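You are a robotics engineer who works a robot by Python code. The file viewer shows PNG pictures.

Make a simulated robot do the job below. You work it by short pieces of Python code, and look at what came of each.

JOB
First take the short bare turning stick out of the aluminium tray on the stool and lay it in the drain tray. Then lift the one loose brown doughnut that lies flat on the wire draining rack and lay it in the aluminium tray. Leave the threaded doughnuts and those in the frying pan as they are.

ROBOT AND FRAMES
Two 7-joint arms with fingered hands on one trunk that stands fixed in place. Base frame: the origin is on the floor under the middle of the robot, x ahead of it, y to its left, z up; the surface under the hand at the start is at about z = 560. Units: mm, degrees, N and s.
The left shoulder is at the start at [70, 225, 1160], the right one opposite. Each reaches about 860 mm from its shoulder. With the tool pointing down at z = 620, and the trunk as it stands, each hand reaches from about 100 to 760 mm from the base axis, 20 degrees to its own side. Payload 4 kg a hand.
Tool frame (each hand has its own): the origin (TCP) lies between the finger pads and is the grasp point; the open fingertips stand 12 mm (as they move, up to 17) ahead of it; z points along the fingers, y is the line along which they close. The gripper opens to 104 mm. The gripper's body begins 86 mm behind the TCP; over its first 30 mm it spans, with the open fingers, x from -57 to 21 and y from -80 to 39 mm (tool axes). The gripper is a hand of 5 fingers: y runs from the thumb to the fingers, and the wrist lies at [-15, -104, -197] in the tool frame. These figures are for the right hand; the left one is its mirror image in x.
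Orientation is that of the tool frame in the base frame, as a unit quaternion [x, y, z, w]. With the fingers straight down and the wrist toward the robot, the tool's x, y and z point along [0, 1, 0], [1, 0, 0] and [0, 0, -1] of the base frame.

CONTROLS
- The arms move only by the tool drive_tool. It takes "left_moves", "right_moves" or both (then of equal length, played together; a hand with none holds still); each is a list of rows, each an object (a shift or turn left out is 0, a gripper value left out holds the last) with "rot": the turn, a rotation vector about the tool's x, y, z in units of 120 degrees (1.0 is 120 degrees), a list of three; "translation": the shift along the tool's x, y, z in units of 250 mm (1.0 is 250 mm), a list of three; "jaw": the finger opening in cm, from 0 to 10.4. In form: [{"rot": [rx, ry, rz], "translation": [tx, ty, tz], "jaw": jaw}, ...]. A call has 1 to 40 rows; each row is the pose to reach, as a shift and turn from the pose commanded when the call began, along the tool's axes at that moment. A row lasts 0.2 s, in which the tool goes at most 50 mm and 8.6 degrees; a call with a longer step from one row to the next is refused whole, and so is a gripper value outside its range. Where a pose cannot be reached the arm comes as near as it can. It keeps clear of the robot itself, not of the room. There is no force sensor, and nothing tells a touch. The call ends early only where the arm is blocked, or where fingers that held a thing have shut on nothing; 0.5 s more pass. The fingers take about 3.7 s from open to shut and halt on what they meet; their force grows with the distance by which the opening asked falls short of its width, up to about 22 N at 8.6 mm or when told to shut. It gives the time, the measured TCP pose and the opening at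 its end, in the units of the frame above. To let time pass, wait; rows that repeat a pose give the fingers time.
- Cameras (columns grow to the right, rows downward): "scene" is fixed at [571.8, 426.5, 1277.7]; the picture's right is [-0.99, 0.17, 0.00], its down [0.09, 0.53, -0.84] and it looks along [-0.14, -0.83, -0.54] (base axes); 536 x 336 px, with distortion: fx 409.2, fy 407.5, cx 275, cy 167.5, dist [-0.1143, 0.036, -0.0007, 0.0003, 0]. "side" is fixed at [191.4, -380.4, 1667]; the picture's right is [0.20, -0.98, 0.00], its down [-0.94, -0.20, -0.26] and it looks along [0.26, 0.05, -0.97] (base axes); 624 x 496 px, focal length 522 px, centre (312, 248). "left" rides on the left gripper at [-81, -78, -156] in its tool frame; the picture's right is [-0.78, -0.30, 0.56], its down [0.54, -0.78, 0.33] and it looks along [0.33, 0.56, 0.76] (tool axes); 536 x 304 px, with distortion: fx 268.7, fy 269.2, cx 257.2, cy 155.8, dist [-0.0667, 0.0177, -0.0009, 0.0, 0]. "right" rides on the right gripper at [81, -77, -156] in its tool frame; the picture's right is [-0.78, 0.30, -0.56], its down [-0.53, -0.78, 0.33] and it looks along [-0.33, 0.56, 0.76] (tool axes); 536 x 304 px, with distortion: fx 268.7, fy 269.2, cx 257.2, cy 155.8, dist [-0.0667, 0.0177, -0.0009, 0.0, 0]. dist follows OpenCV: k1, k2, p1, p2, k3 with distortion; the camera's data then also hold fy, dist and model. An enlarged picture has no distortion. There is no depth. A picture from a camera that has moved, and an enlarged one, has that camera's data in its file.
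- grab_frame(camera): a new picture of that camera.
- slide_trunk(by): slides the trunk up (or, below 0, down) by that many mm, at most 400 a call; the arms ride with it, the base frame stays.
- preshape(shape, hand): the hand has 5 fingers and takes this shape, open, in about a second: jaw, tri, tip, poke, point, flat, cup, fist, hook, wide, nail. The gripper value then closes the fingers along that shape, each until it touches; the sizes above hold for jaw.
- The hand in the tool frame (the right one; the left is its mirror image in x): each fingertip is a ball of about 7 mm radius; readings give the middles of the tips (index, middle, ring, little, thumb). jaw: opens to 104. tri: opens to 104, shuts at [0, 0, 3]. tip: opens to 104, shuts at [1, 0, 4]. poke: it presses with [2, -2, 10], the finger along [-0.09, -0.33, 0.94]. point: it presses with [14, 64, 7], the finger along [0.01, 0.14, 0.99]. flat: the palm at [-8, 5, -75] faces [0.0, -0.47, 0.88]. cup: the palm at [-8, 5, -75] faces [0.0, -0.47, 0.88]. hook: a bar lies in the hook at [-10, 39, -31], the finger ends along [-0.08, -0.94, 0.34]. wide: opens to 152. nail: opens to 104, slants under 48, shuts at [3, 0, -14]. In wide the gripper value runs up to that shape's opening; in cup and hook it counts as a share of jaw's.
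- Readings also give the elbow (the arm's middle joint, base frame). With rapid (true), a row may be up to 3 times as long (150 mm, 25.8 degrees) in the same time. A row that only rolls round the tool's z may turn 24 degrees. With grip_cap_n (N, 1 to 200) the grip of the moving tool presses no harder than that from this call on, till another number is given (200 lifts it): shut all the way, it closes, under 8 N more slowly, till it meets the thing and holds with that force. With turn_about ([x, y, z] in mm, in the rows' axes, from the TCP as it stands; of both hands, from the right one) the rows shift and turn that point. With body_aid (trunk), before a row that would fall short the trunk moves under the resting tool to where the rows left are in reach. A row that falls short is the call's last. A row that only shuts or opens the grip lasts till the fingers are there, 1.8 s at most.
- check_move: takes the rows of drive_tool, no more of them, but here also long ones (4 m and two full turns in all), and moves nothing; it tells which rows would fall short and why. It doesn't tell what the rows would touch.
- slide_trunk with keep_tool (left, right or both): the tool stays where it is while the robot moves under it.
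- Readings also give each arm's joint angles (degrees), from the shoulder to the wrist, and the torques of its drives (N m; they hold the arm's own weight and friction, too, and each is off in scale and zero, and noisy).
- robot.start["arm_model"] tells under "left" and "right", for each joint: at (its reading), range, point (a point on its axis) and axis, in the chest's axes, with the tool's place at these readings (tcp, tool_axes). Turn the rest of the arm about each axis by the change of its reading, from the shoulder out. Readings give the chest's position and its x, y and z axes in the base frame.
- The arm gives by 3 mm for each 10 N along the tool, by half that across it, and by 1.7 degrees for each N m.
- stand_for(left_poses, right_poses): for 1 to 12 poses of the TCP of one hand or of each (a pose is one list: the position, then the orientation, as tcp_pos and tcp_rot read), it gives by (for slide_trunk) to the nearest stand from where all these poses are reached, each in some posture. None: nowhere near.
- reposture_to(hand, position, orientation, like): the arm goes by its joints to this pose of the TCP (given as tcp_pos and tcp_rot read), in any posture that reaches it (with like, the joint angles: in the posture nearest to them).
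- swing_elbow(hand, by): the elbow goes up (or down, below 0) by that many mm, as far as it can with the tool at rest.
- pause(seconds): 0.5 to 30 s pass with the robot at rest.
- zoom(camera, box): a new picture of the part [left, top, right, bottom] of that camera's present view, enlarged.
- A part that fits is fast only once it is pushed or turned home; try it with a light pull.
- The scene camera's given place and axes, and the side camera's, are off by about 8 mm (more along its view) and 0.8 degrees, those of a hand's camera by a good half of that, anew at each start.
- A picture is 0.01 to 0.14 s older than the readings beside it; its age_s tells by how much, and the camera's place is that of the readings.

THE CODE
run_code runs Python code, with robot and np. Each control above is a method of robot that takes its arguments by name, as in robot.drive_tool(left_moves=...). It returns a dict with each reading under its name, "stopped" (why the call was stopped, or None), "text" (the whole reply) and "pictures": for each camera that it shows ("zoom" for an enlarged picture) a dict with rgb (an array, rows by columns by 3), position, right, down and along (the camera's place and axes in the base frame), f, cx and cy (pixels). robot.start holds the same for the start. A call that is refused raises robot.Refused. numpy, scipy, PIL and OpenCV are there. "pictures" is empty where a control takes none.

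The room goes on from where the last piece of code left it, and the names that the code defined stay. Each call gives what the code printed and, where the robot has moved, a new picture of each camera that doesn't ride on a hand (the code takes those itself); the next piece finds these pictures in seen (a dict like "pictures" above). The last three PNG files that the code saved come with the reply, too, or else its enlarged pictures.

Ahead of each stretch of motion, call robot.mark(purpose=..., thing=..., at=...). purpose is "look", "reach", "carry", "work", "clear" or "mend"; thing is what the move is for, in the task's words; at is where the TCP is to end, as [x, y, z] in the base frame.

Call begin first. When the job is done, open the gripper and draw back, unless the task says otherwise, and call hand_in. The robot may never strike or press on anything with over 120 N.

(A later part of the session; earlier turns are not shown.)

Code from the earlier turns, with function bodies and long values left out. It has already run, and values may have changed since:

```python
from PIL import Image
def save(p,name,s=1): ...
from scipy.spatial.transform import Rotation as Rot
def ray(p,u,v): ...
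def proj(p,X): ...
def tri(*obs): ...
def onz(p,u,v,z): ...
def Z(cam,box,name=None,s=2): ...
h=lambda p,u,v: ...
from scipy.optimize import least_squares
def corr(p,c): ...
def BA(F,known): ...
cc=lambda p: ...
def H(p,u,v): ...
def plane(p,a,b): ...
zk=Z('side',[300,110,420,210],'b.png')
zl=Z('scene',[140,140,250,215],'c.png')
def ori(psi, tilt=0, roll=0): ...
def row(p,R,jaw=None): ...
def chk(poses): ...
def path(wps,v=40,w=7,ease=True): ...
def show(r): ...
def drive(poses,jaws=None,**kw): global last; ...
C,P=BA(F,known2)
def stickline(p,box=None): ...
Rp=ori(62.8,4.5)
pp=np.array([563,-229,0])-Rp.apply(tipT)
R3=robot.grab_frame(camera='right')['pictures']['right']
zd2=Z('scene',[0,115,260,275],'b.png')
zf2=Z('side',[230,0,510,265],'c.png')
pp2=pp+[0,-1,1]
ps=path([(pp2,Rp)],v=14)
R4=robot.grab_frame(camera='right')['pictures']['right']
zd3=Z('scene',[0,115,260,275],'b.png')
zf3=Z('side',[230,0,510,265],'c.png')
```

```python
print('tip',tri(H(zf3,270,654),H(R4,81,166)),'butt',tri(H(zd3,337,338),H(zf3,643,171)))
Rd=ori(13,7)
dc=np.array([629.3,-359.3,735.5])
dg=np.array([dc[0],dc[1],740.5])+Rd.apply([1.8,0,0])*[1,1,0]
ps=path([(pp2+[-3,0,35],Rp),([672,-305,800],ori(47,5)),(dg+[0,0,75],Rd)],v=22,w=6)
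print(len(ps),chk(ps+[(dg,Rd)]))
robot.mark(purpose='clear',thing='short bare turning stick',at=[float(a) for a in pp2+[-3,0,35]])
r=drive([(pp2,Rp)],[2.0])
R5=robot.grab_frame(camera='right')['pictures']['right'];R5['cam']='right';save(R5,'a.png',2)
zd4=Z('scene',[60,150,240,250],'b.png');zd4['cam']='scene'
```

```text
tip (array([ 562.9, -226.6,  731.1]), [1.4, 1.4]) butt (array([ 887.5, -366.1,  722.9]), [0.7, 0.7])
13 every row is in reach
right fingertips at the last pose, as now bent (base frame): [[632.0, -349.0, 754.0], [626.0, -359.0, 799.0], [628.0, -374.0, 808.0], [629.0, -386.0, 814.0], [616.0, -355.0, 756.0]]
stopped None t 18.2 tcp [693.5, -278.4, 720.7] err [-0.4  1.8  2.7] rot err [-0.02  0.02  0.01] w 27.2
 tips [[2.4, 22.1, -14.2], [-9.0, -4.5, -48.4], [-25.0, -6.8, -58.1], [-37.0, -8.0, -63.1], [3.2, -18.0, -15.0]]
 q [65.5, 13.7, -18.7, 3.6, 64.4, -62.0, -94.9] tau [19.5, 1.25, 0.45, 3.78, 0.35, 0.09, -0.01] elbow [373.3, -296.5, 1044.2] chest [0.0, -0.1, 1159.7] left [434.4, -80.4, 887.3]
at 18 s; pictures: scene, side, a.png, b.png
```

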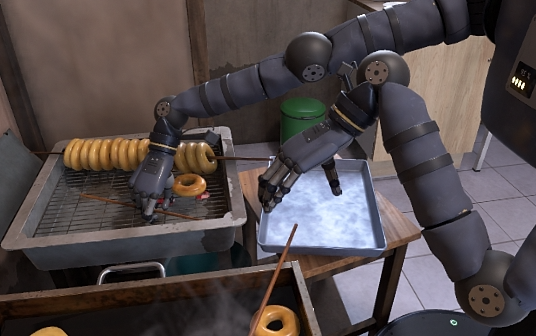

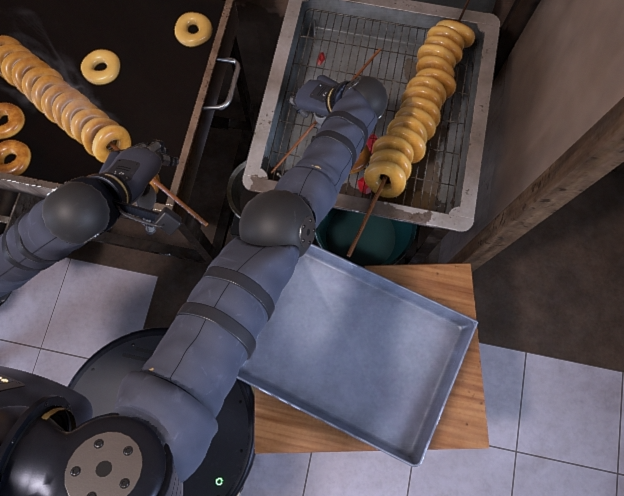

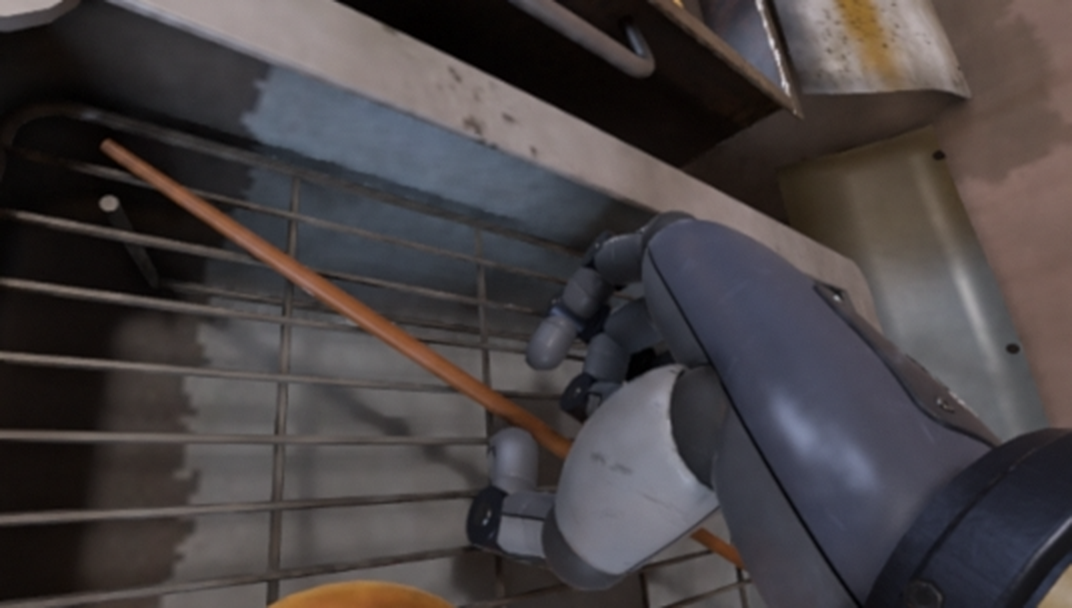

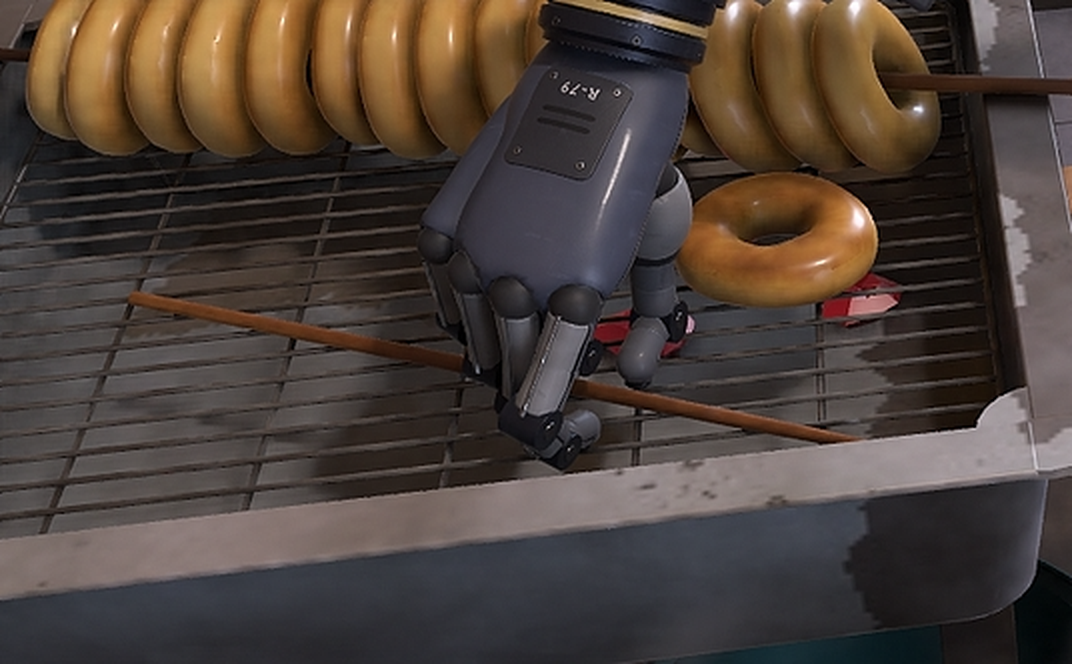

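```python
robot.mark(purpose='reach',thing='loose brown doughnut',at=[float(a) for a in dg])
jaws=[];j=2.7
for p,R in ps:
    if p[2]>760: j=min(10.4,j+1.0);jaws.append(j)
    else: jaws.append(None)
print([(p.round().tolist(),a) for (p,R),a in zip(ps,jaws)])
r=drive(ps,jaws)
r=robot.preshape(shape='tri',hand='right');show(r);last=r
R6=robot.grab_frame(camera='right')['pictures']['right'];R6['cam']='right';save(R6,'a.png',2)
zd5=Z('scene',[100,110,270,230],'b.png');zd5['cam']='scene'
zf5=Z('side',[270,70,430,220],'c.png');zf5['cam']='side'
```

```text
[([694.0, -280.0, 725.0], None), ([693.0, -280.0, 739.0], None), ([690.0, -281.0, 759.0], None), ([684.0, -288.0, 778.0], 3.7), ([678.0, -296.0, 792.0], 4.7), ([672.0, -305.0, 800.0], 5.7), ([665.0, -314.0, 805.0], 6.7), ([658.0, -323.0, 808.0], 7.7), ([651.0, -332.0, 811.0], 8.7), ([644.0, -340.0, 814.0], 9.7), ([636.0, -349.0, 815.0], 10.4), ([631.0, -355.0, 815.0], 10.4), ([629.0, -358.0, 816.0], 10.4)]
stopped None t 21.4 tcp [628.8, -357.7, 816.3] err [-0.1 -0.1  0.8] rot err [0.14 0.16 0.22] w 97.9
 tips [[-0.2, 59.6, 1.9], [-9.0, -4.5, -48.4], [-25.2, -7.3, -55.5], [-36.8, -7.9, -62.3], [0.7, -60.2, 0.6]]
 q [30.9, 34.6, -14.7, 84.7, 35.6, -70.6, -5.7] tau [14.99, 4.85, 3.62, 4.43, -0.06, 0.53, -0.02] elbow [227.0, -406.4, 934.6] chest [0.2, -0.3, 1160.2] left [434.5, -80.5, 887.2]
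stopped None t 22.3 tcp [629.1, -357.3, 816.3] err [0.2 0.3 0.8] rot err [0.13 0.16 0.13] w 93.9
 tips [[7.7, 59.2, 2.1], [-10.1, 54.8, 4.1], [-25.2, -7.3, -55.5], [-36.8, -7.9, -62.3], [0.7, -60.2, 0.6]]
 q [31.0, 34.6, -14.7, 84.6, 35.6, -70.5, -5.8] tau [14.79, 5.47, 3.95, 4.38, -0.03, 0.51, 0.01] elbow [227.0, -406.4, 934.6] chest [0.3, -0.3, 1160.2] left [434.5, -80.5, 887.2]
at 23 s; pictures: scene, side, a.png, b.png, c.png
```

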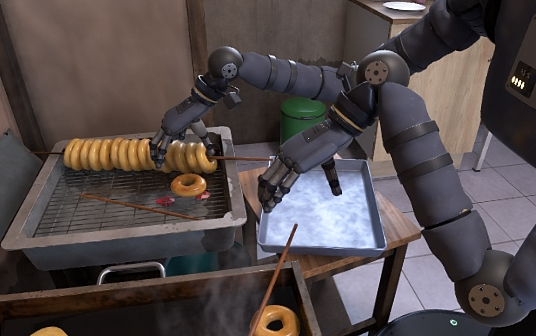

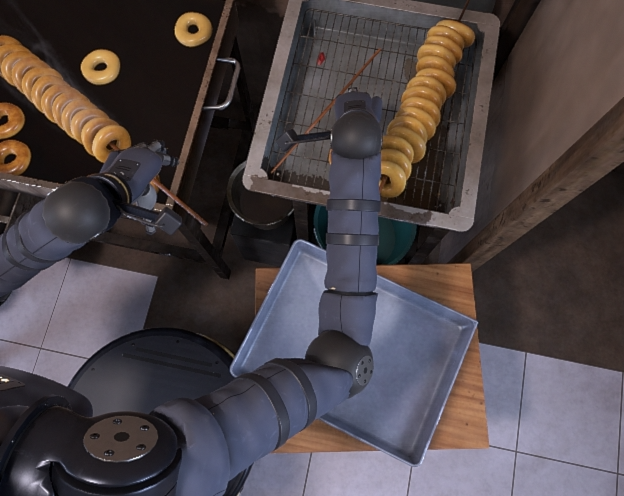

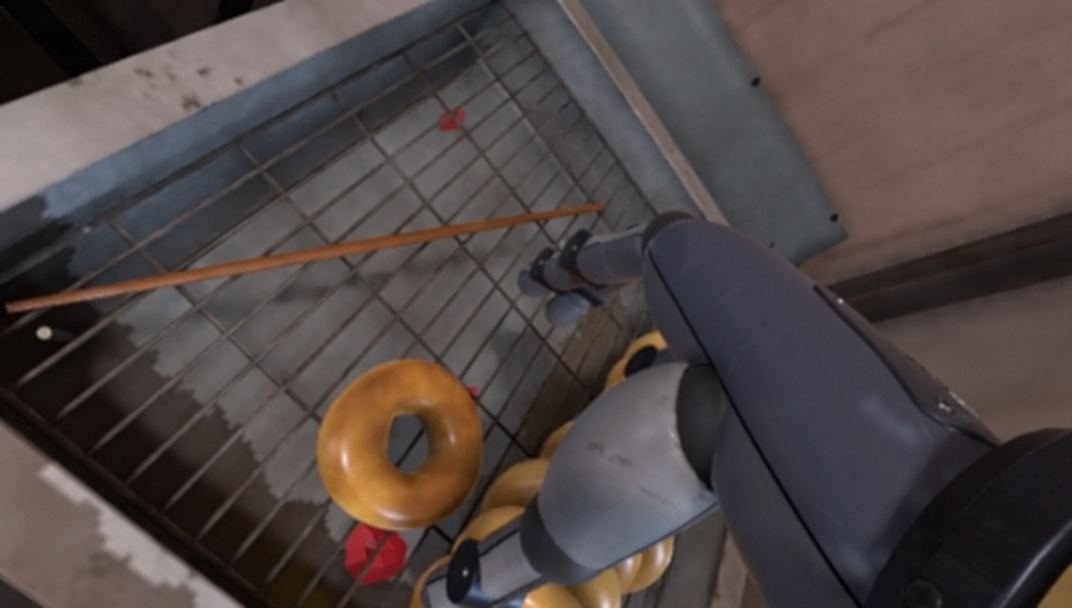

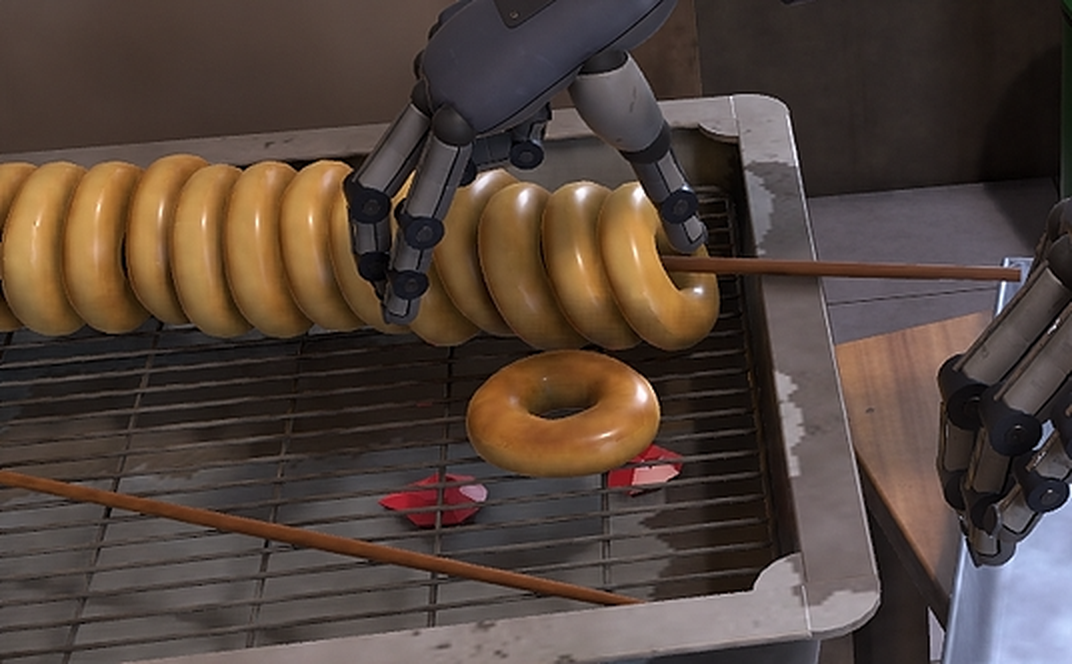

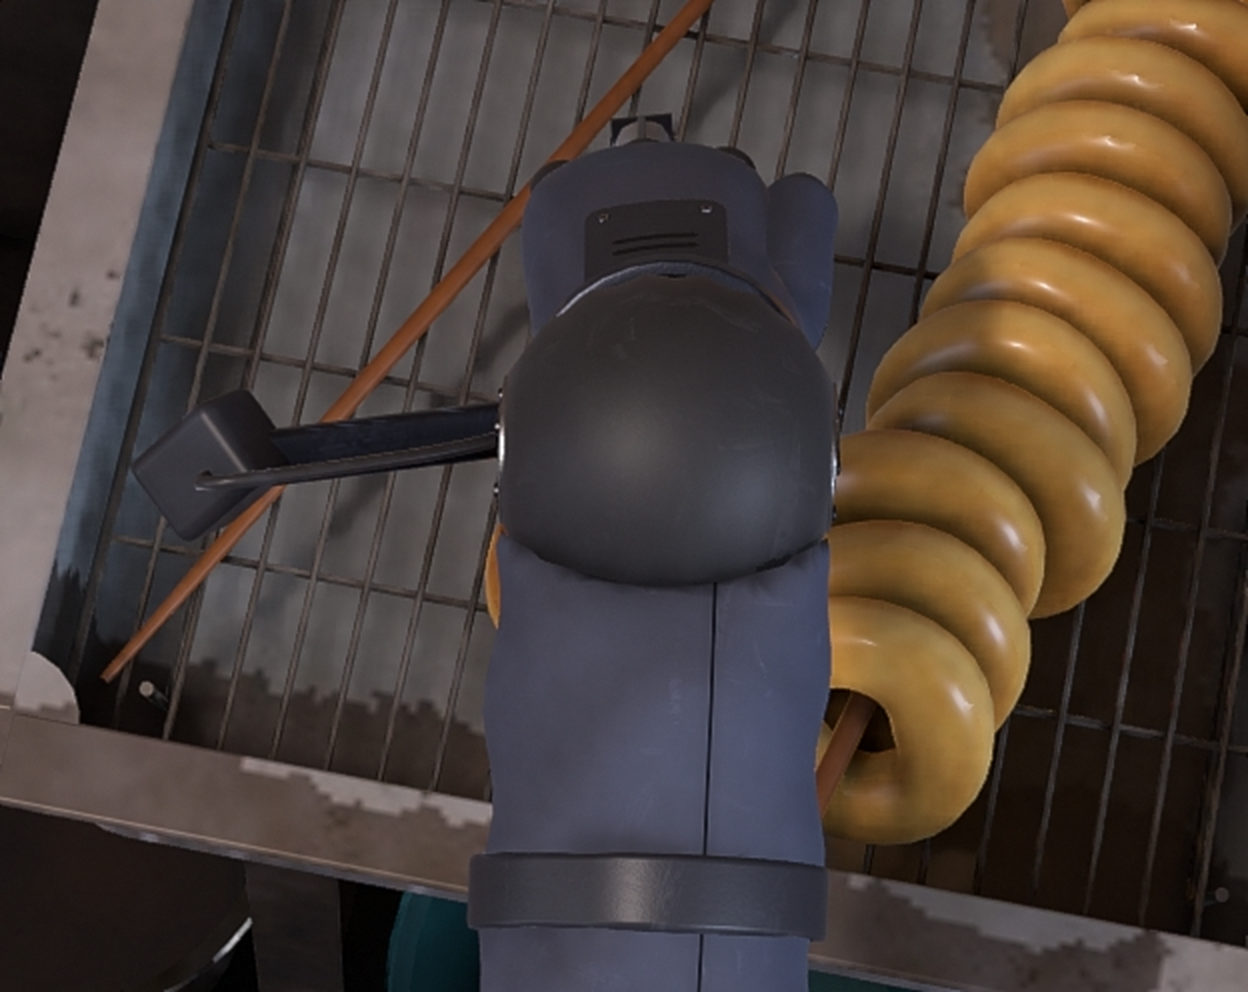

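```python
print(tri(H(R6,402,443),H(zd5,564,412),H(zk,521,446)))
from PIL import ImageDraw
def overlay(p,pts,name,s=2):
    im=Image.fromarray(np.asarray(p['rgb']).astype('uint8'));im=im.resize((im.width*s,im.height*s),Image.LANCZOS);dr=ImageDraw.Draw(im)
    for X,c in pts:
        u,v=proj(cc(p),X)*s+.5;dr.ellipse([u-1,v-1,u+1,v+1],fill=c)
    im.save(name)
pts=[(dc+[(27.5+13.5*np.cos(b))*np.cos(a),(27.5+13.5*np.cos(b))*np.sin(a),13.5*np.sin(b)],'lime') for a in np.linspace(0,6.28,17) for b in np.linspace(0,6.28,17)]
for i in(0,1,4):
    X=dg+Rd.apply(last['right_fingertips'][i]);print(X.round(1),np.linalg.norm((X-dc)[:2])-48)
    pts+=[(X+[7*np.cos(a),7*np.sin(a),0],'cyan') for a in np.linspace(0,6.28,17)]
zr=Z('right',[110,140,350,304]);zr['cam']='right'
overlay(zr,pts,'a.png');overlay(zk,pts,'b.png');overlay(zl,pts,'c.png')
```

```text
(array([ 628.6, -358.8,  734.9]), [1.9, 0.7, 1.4])
[ 684.9 -337.   737.5] 11.90650007098187
[ 684.7 -355.5  737.7] 7.492243627551041
[ 570.1 -370.5  739.8] 12.248150495019175
at 25 s; pictures: a.png, b.png, c.png
```

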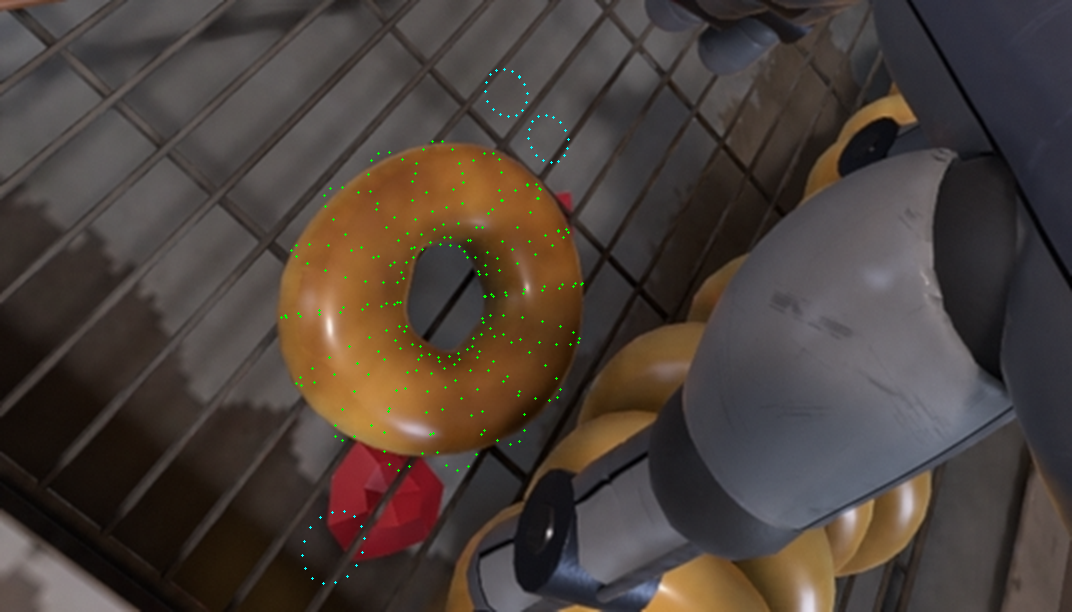

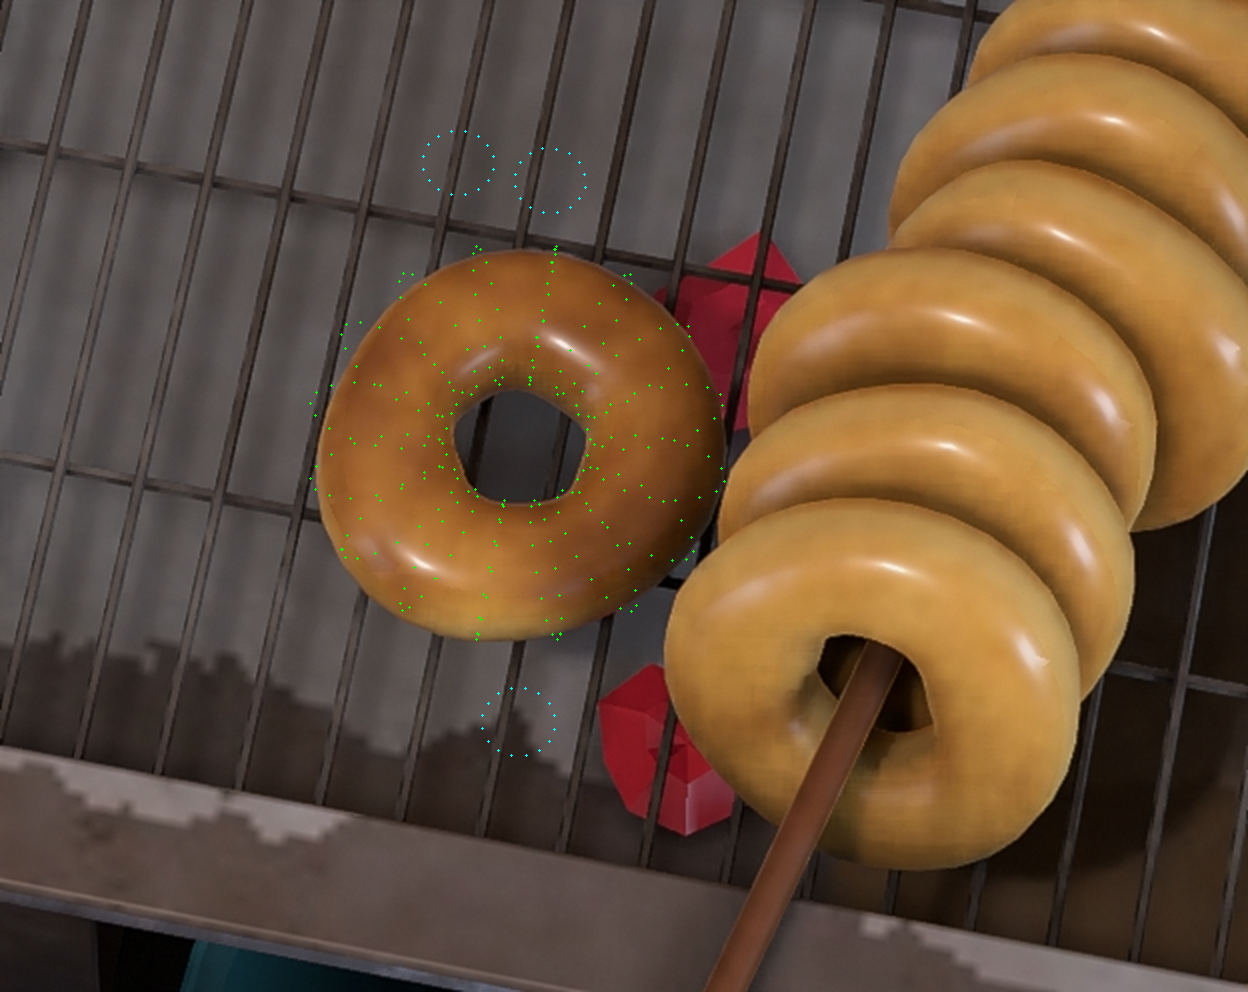

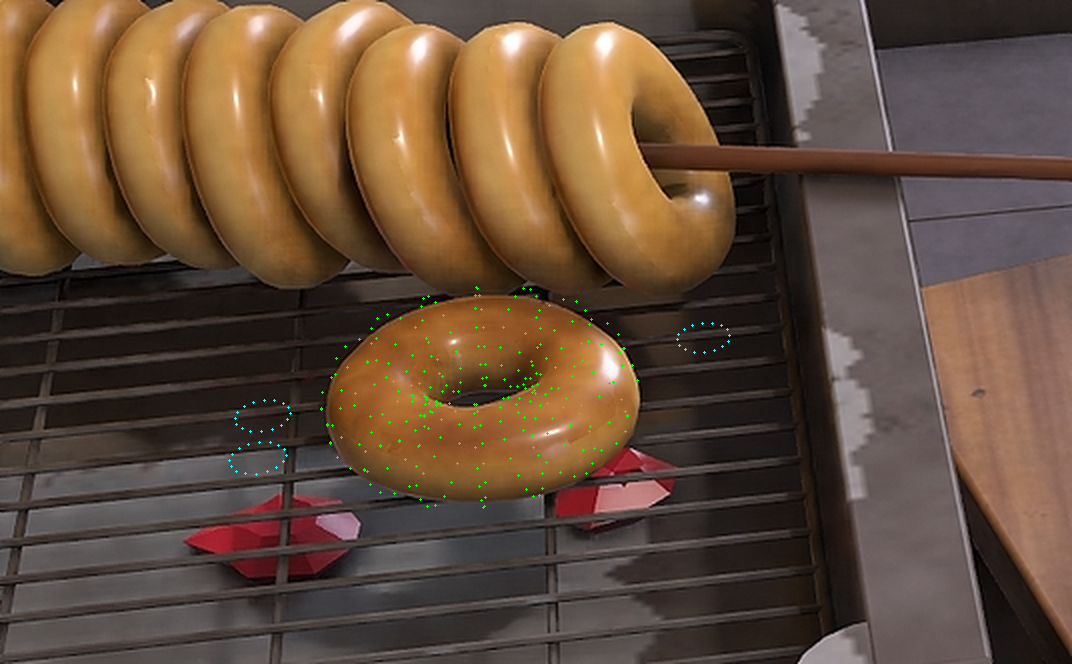

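```python
dg=np.array([629.3,-357.8,736.5])
robot.mark(purpose='reach',thing='loose brown doughnut',at=[float(a) for a in dg])
r=drive(path([(dg,Rd)],v=19))
zr2=Z('right',[140,90,380,304],'a.png');zr2['cam']='right'
zd6=Z('scene',[140,135,250,215],'b.png');zd6['cam']='scene'
```

```text
stopped None t 26.9 tcp [629.2, -357.1, 736.7] err [-0.1  0.7  0.2] rot err [0.13 0.16 0.13] w 95.7
 tips [[7.7, 59.2, 2.1], [-8.9, 59.3, 3.7], [-25.2, -7.3, -55.5], [-36.8, -7.9, -62.3], [-0.2, -58.9, 0.3]]
 q [27.3, 31.5, -16.2, 75.8, 33.8, -59.2, -9.0] tau [13.69, 5.09, 3.62, 4.76, -0.07, 0.51, 0.0] elbow [216.6, -392.7, 917.5] chest [0.3, -0.3, 1160.2] left [434.6, -80.5, 887.1]
at 27 s; pictures: scene, side, a.png, b.png
```

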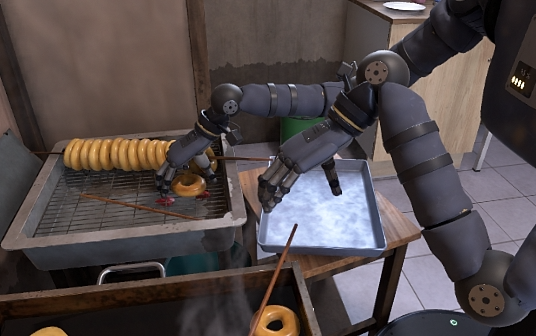

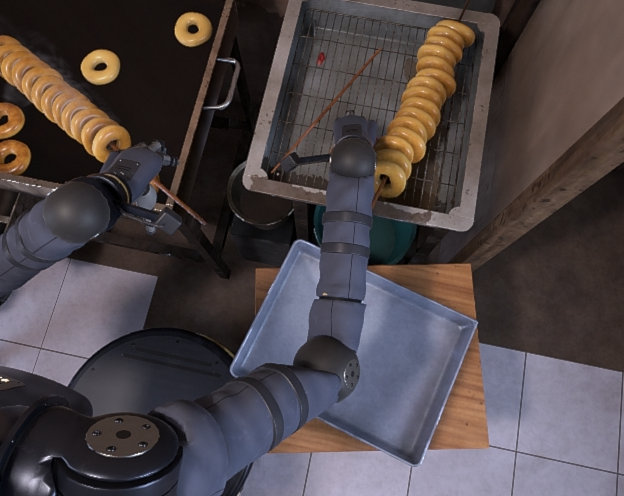

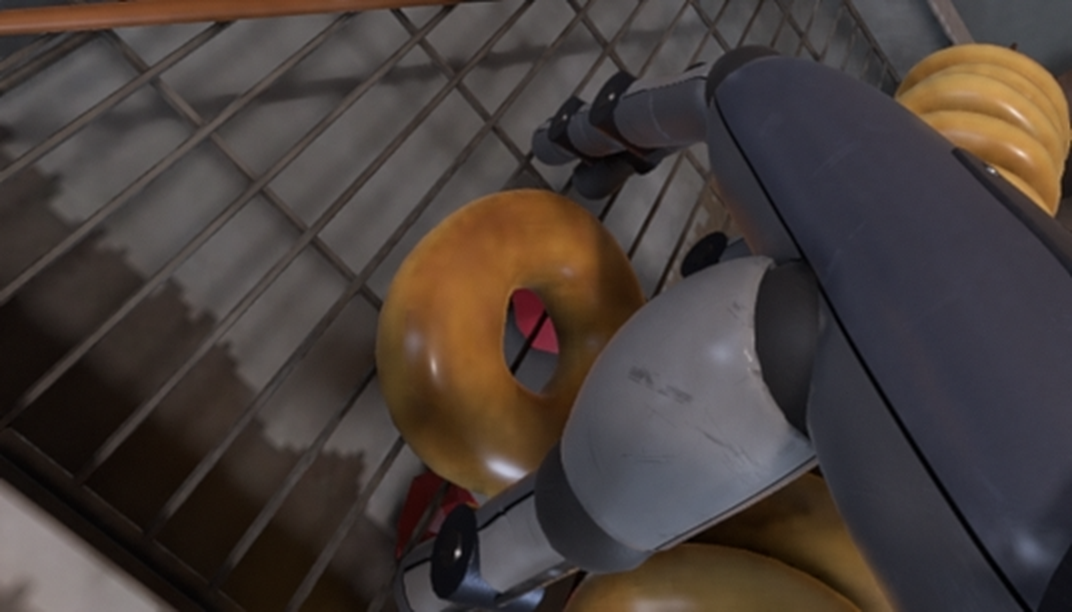

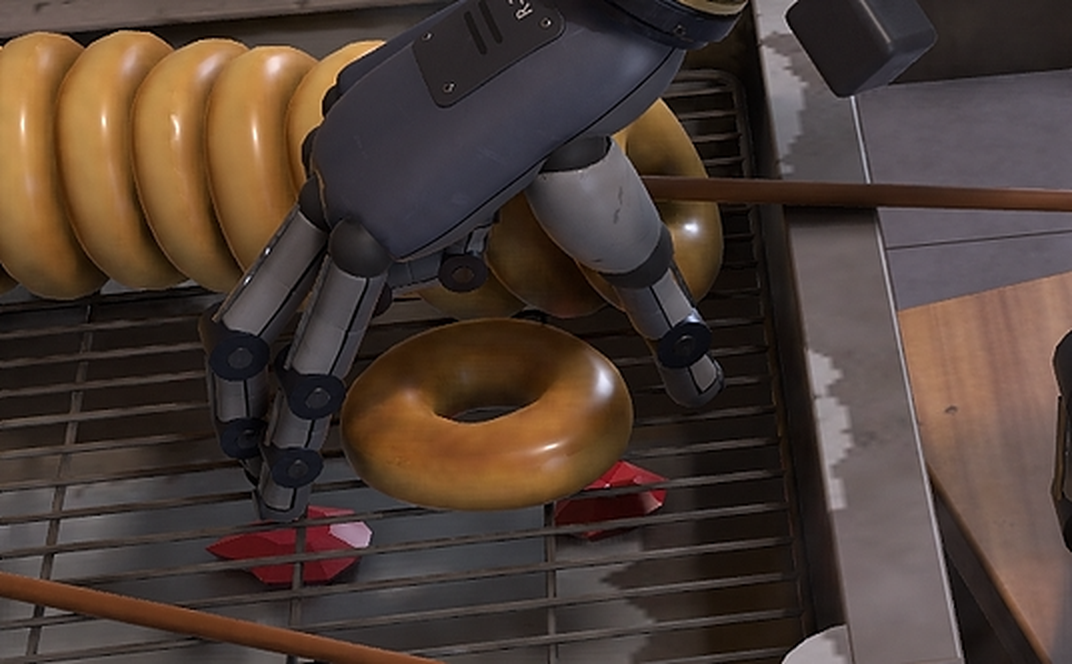

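```python
dg=dg+[0,0,-1.5]
r=drive([(dg,Rd),(dg,Rd)],[0,0],grip_cap_n=5)
zr3=Z('right',[140,90,380,304],'a.png');zr3['cam']='right'
zd7=Z('scene',[140,135,250,215],'b.png');zd7['cam']='scene'
```

```text
stopped None t 30.2 tcp [629.6, -356.9, 737.2] err [0.3 0.9 2.2] rot err [-0.19  0.12  0.08] w 79.0
 tips [[7.4, 47.6, 4.2], [-8.7, 48.6, 3.6], [-25.2, -7.3, -55.5], [-36.8, -7.9, -62.3], [0.3, -46.2, 3.0]]
 q [27.2, 31.5, -16.1, 75.8, 33.9, -58.9, -9.0] tau [11.82, 5.85, 3.21, 3.91, -0.12, 0.17, 0.01] elbow [218.2, -393.4, 917.6] chest [0.3, -0.5, 1160.0] left [434.3, -80.4, 887.3]
at 30 s; pictures: scene, side, a.png, b.png
```

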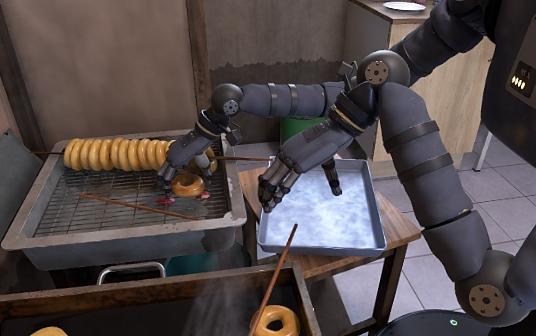

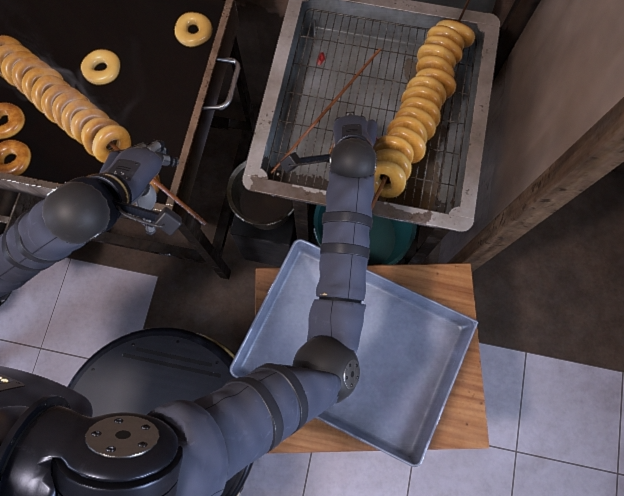

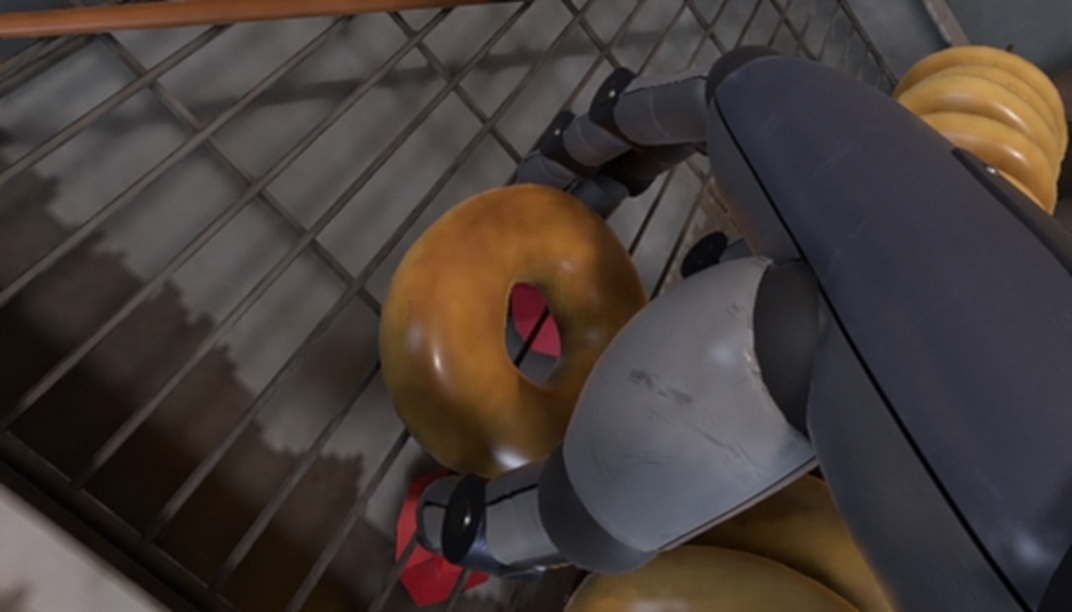

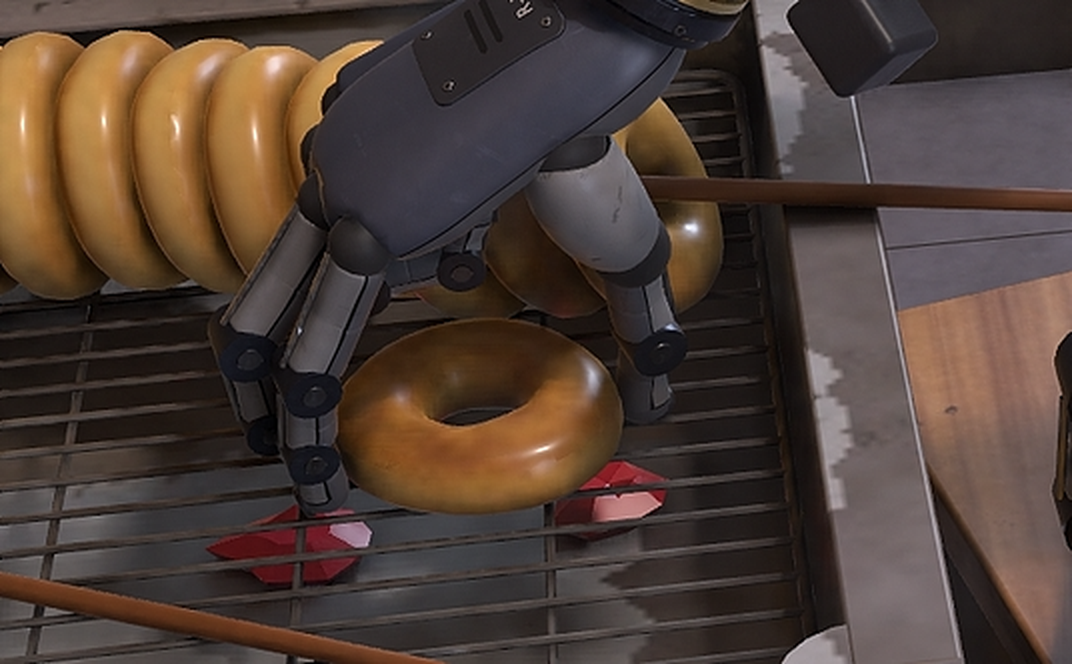

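```python
dp=np.array([295.,-437,578.5]);Rdp=ori(-8,7)
robot.mark(purpose='carry',thing='loose brown doughnut',at=[float(a) for a in dp])
r=drive(path([(dg+[0,5,10],Rd),(dg+[0,16,35],Rd),(dg+[-8,20,70],Rd)],v=16))
zr4=Z('right',[140,90,380,304],'a.png');zr4['cam']='right'
zd8=Z('scene',[140,125,250,205],'b.png');zd8['cam']='scene'
ps=path([([560,-338,825],ori(11,7)),([420,-362,825],ori(4,7)),([325,-405,775],ori(-4,7)),(dp+[2,1,90],Rdp),(dp+[0,0,20],Rdp)],v=28)
print(len(ps),chk(ps+[(dp,Rdp)]))
for p,R in ps: print(p.round(),(p+R.apply([0,55,8])).round(),round(np.linalg.norm(p+R.apply([-9,50,4])-P['skend'])))
```

```text
stopped None t 32.1 tcp [620.8, -336.2, 806.2] err [-0.5  1.6  1.2] rot err [0.13 0.16 0.13] w 71.6
 tips [[9.2, 35.3, 3.8], [-8.9, 36.8, 4.8], [-25.2, -7.3, -55.5], [-36.8, -7.9, -62.3], [0.2, -51.7, 2.7]]
 q [28.8, 33.3, -15.5, 87.5, 33.2, -70.6, -3.1] tau [14.91, 5.42, 3.82, 4.29, -0.04, 0.48, -0.08] elbow [221.0, -403.6, 926.4] chest [0.7, -0.7, 1159.9] left [434.6, -80.5, 887.2]
21 every row is in reach
right fingertips at the last pose, as now bent (base frame): [[331.0, -433.0, 574.0], [330.0, -451.0, 576.0], [285.0, -453.0, 638.0], [283.0, -464.0, 645.0], [243.0, -429.0, 576.0]]
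[ 613. -338.  809.] [ 667. -327.  801.] 252
[ 597. -338.  816.] [ 651. -327.  808.] 237
[ 571. -338.  824.] [ 625. -328.  816.] 215
[ 544. -339.  825.] [ 598. -330.  817.] 190
[ 517. -341.  825.] [ 572. -333.  817.] 165
[ 491. -346.  825.] [ 545. -339.  817.] 140
[ 464. -351.  825.] [ 519. -346.  817.] 116
[ 438. -357.  825.] [ 493. -353.  817.] 93
[ 412. -364.  825.] [ 467. -362.  817.] 73
[ 387. -373.  819.] [ 442. -372.  811.] 54
[ 364. -383.  808.] [ 419. -384.  800.] 40
[ 344. -393.  795.] [ 399. -396.  787.] 40
[ 326. -404.  777.] [ 381. -409.  769.] 52
[ 315. -414.  755.] [ 370. -420.  747.] 69
[ 307. -423.  731.] [ 362. -431.  723.] 88
[ 302. -431.  706.] [ 356. -439.  698.] 109
[ 298. -435.  679.] [ 352. -444.  671.] 131
[ 296. -436.  652.] [ 351. -445.  644.] 152
[ 295. -437.  625.] [ 350. -445.  618.] 174
[ 295. -437.  607.] [ 349. -446.  600.] 189
[ 295. -437.  598.] [ 349. -446.  591.] 197
at 32 s; pictures: scene, side, a.png, b.png
```

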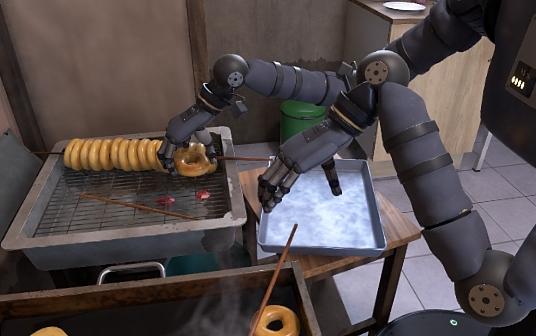

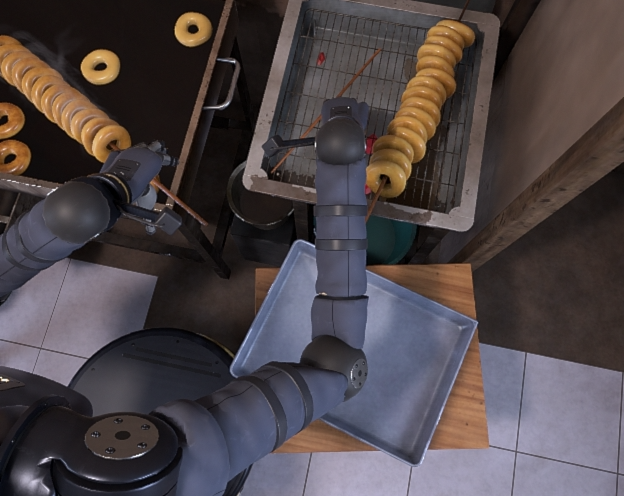

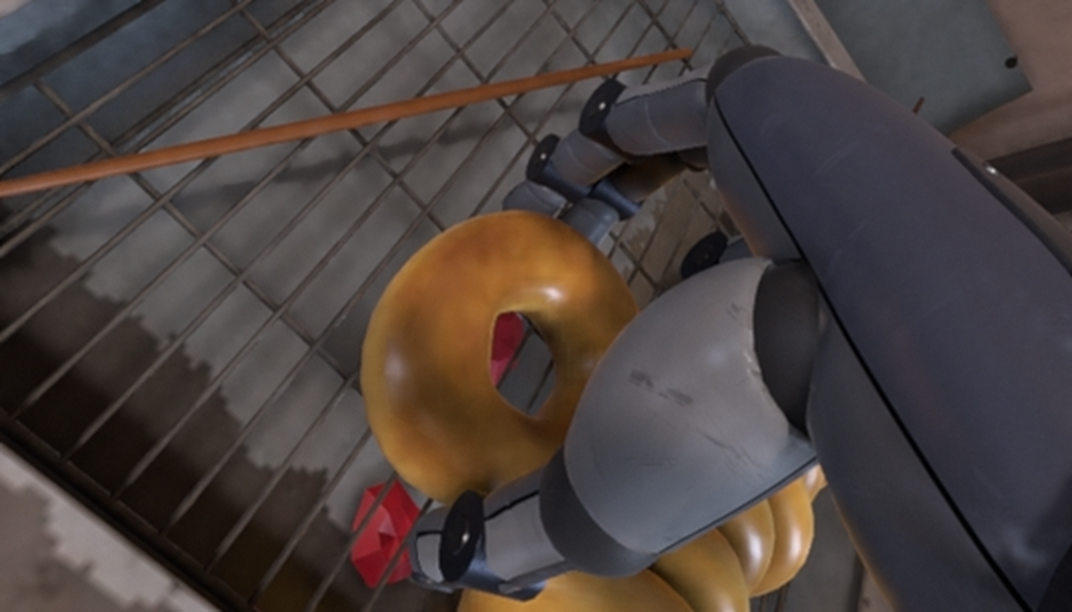

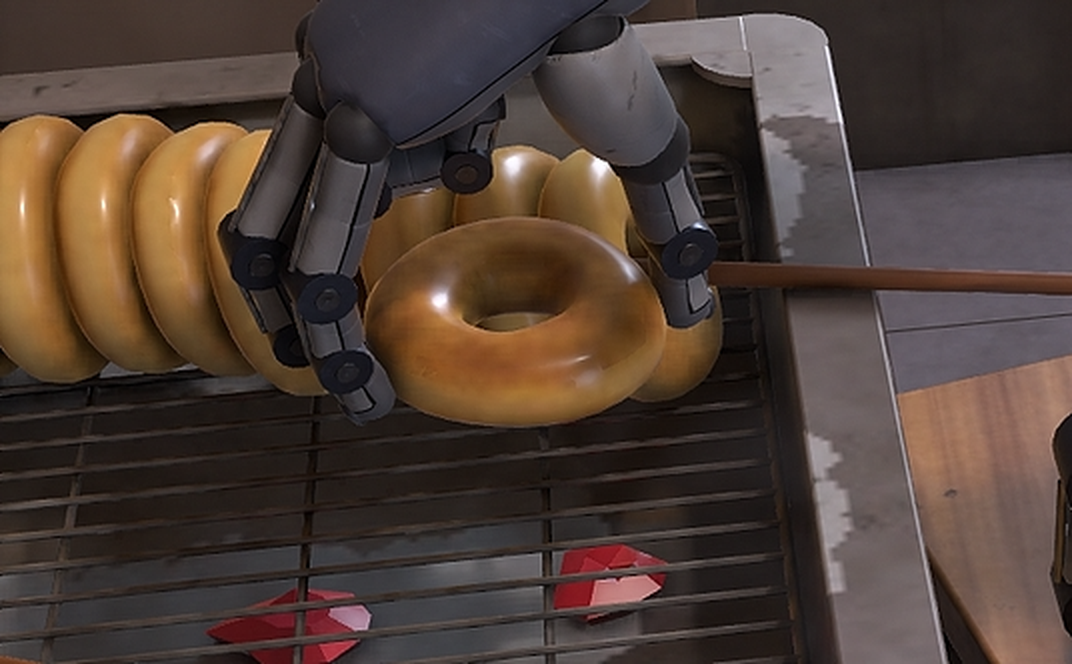

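```python
def torus_pts(c,n,Rr=27.3,r=12.8,na=60,nb=24):
    n=n/np.linalg.norm(n);e1=np.cross(n,[0,1,0]);e1/=np.linalg.norm(e1);e2=np.cross(n,e1)
    a,b=np.meshgrid(np.linspace(0,2*np.pi,na,endpoint=False),np.linspace(0,2*np.pi,nb,endpoint=False));a=a.ravel();b=b.ravel()
    return c+((Rr+r*np.cos(b))*np.cos(a))[:,None]*e1+((Rr+r*np.cos(b))*np.sin(a))[:,None]*e2+(r*np.sin(b))[:,None]*n
def fit_torus(obs,c0):
    rays=[ray(*H(p,u,v)) for p,l in obs for u,v in l]
    def res(x):
        ring=torus_pts(x[:3],np.array([x[3],x[4],1]),27.3,0,240,1);out=[]
        for o,d_ in rays:
            w=ring-o;out.append(np.linalg.norm(w-np.outer(w@d_,d_),axis=1).min()-12.8)
        return out
    s=least_squares(res,np.r_[c0,0,0],x_scale=[1,1,1,.02,.02]);return s.x,np.std(s.fun)
o1=[(362,375),(378,298),(430,240),(510,211),(570,228),(615,272),(372,440),(410,484),(491,350),(505,313),(545,335),(553,385),(528,414),(500,392)]
o2=[(365,325),(390,265),(450,230),(520,217),(590,232),(645,275),(665,330),(645,380),(590,413),(510,427),(440,416),(475,322),(510,333),(562,314),(520,311)]
x,e=fit_torus([(zr4,o1),(zd8,o2)],[615,-336,808]);print(x.round(3),e)
Rm=Rot.from_quat(last['right_tcp_rot']);pm=np.array(last['right_tcp_pos'])
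n=np.array([x[3],x[4],1]);n/=np.linalg.norm(n)
cT=Rm.inv().apply(x[:3]-pm);nT=Rm.inv().apply(n);print('in tool',cT,nT)
for i in (0,1,4):
    w=np.array(last['right_fingertips'][i])-cT;print('tip height over mid plane',w@nT,'radial',np.linalg.norm(w-(w@nT)*nT))
zr5=Z('right',[140,90,380,304]);zr5['cam']='right'
zd9=Z('scene',[140,125,250,205]);zd9['cam']='scene'
pts=[(X,'lime') for X in torus_pts(x[:3],n,na=20,nb=16)]
overlay(zr5,pts,'a.png');overlay(zd9,pts,'b.png')
```

```text
[ 6.14673e+02 -3.42056e+02  8.02857e+02 -5.20000e-02  2.50000e-02] 1.2582032826549823
in tool [-3.91570902 -7.26890104  3.85201671] [-0.08336585 -0.04675603 -0.99542152]
tip height over mid plane -3.0319763927352787 radial 44.44033059929321
tip height over mid plane -2.5886099896409474 radial 44.284409967789536
tip height over mid plane 2.8810542558752203 radial 44.543105912118584
at 32 s; pictures: a.png, b.png
```

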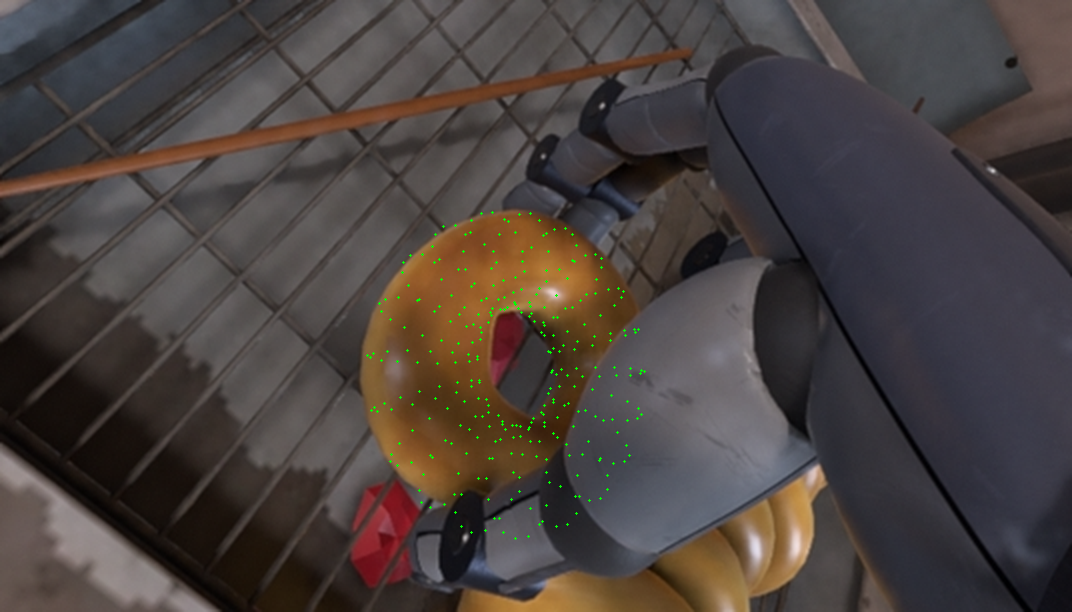

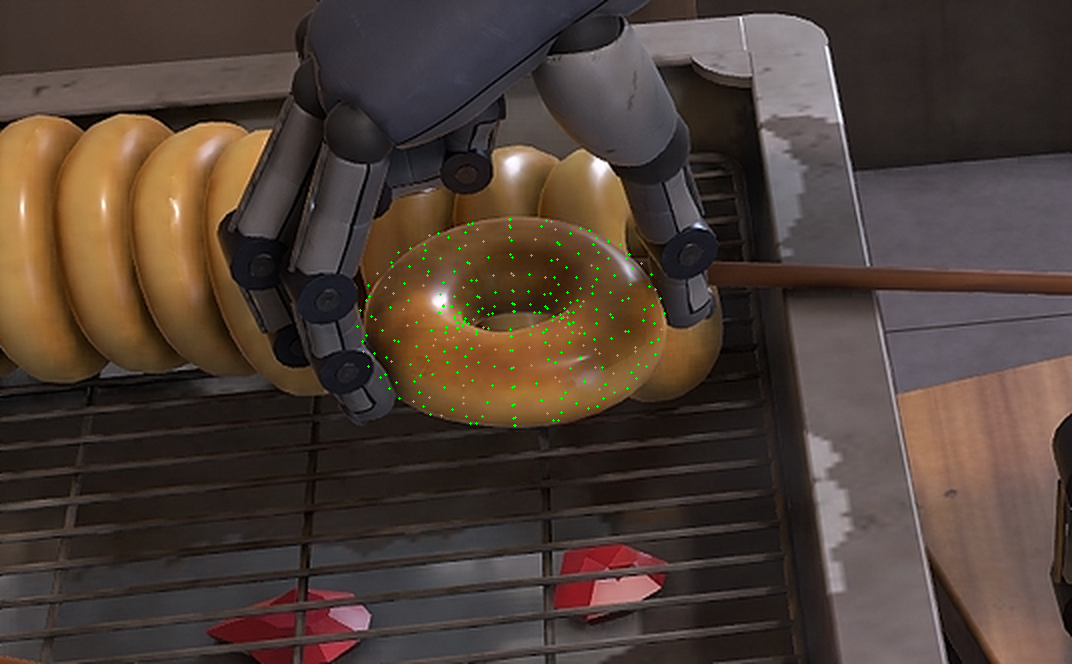

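```python
dp=np.array([295.,-432,581.5]);Rdp=ori(-8,6)
ps=path([([560,-335,826],ori(11,7)),([410,-345,830],ori(6,7)),([322,-380,790],ori(-1,6.5)),(dp+[2,8,100],Rdp),(dp+[0,0,20],Rdp)],v=27)
t=chk(ps+[(dp,Rdp)]);print(len(ps),t)
cl=min(np.linalg.norm(p+R.apply(q)-P['skend']) for p,R in ps for q in ([-9,50,4],[-9,55,-30],[-44,-7,10],[-30,22,10],[-50,40,-80]));print('clearance',cl)
if t.startswith('every row') and cl>40:
    robot.mark(purpose='carry',thing='loose brown doughnut',at=[float(a) for a in dp])
    r=drive(ps)
    zr6=Z('right',[140,90,380,304],'a.png');zr6['cam']='right'
    zd10=Z('scene',[285,175,365,230],'b.png');zd10['cam']='scene'
```

```text
22 every row is in reach
right fingertips at the last pose, as now bent (base frame): [[331.0, -427.0, 577.0], [330.0, -446.0, 578.0], [285.0, -449.0, 641.0], [283.0, -460.0, 648.0], [243.0, -424.0, 579.0]]
clearance 53.556749743517166
stopped None t 36.9 tcp [295.7, -429.9, 603.3] err [0.7 2.1 1.8] rot err [ 0.21 -0.03 -0.3 ] w 70.6
 tips [[8.2, 35.1, 4.0], [-8.5, 37.9, 4.5], [-25.1, -3.8, -64.5], [-37.2, -5.8, -68.6], [-0.3, -48.9, 3.3]]
 q [-37.4, 25.4, 13.9, 105.0, 19.9, -36.0, 6.1] tau [-1.07, 4.74, 3.65, 4.96, -0.15, 0.51, 0.0] elbow [-95.5, -369.4, 914.4] chest [0.6, -0.8, 1160.0] left [434.6, -80.5, 887.1]
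at 37 s; pictures: scene, side, a.png, b.png
```

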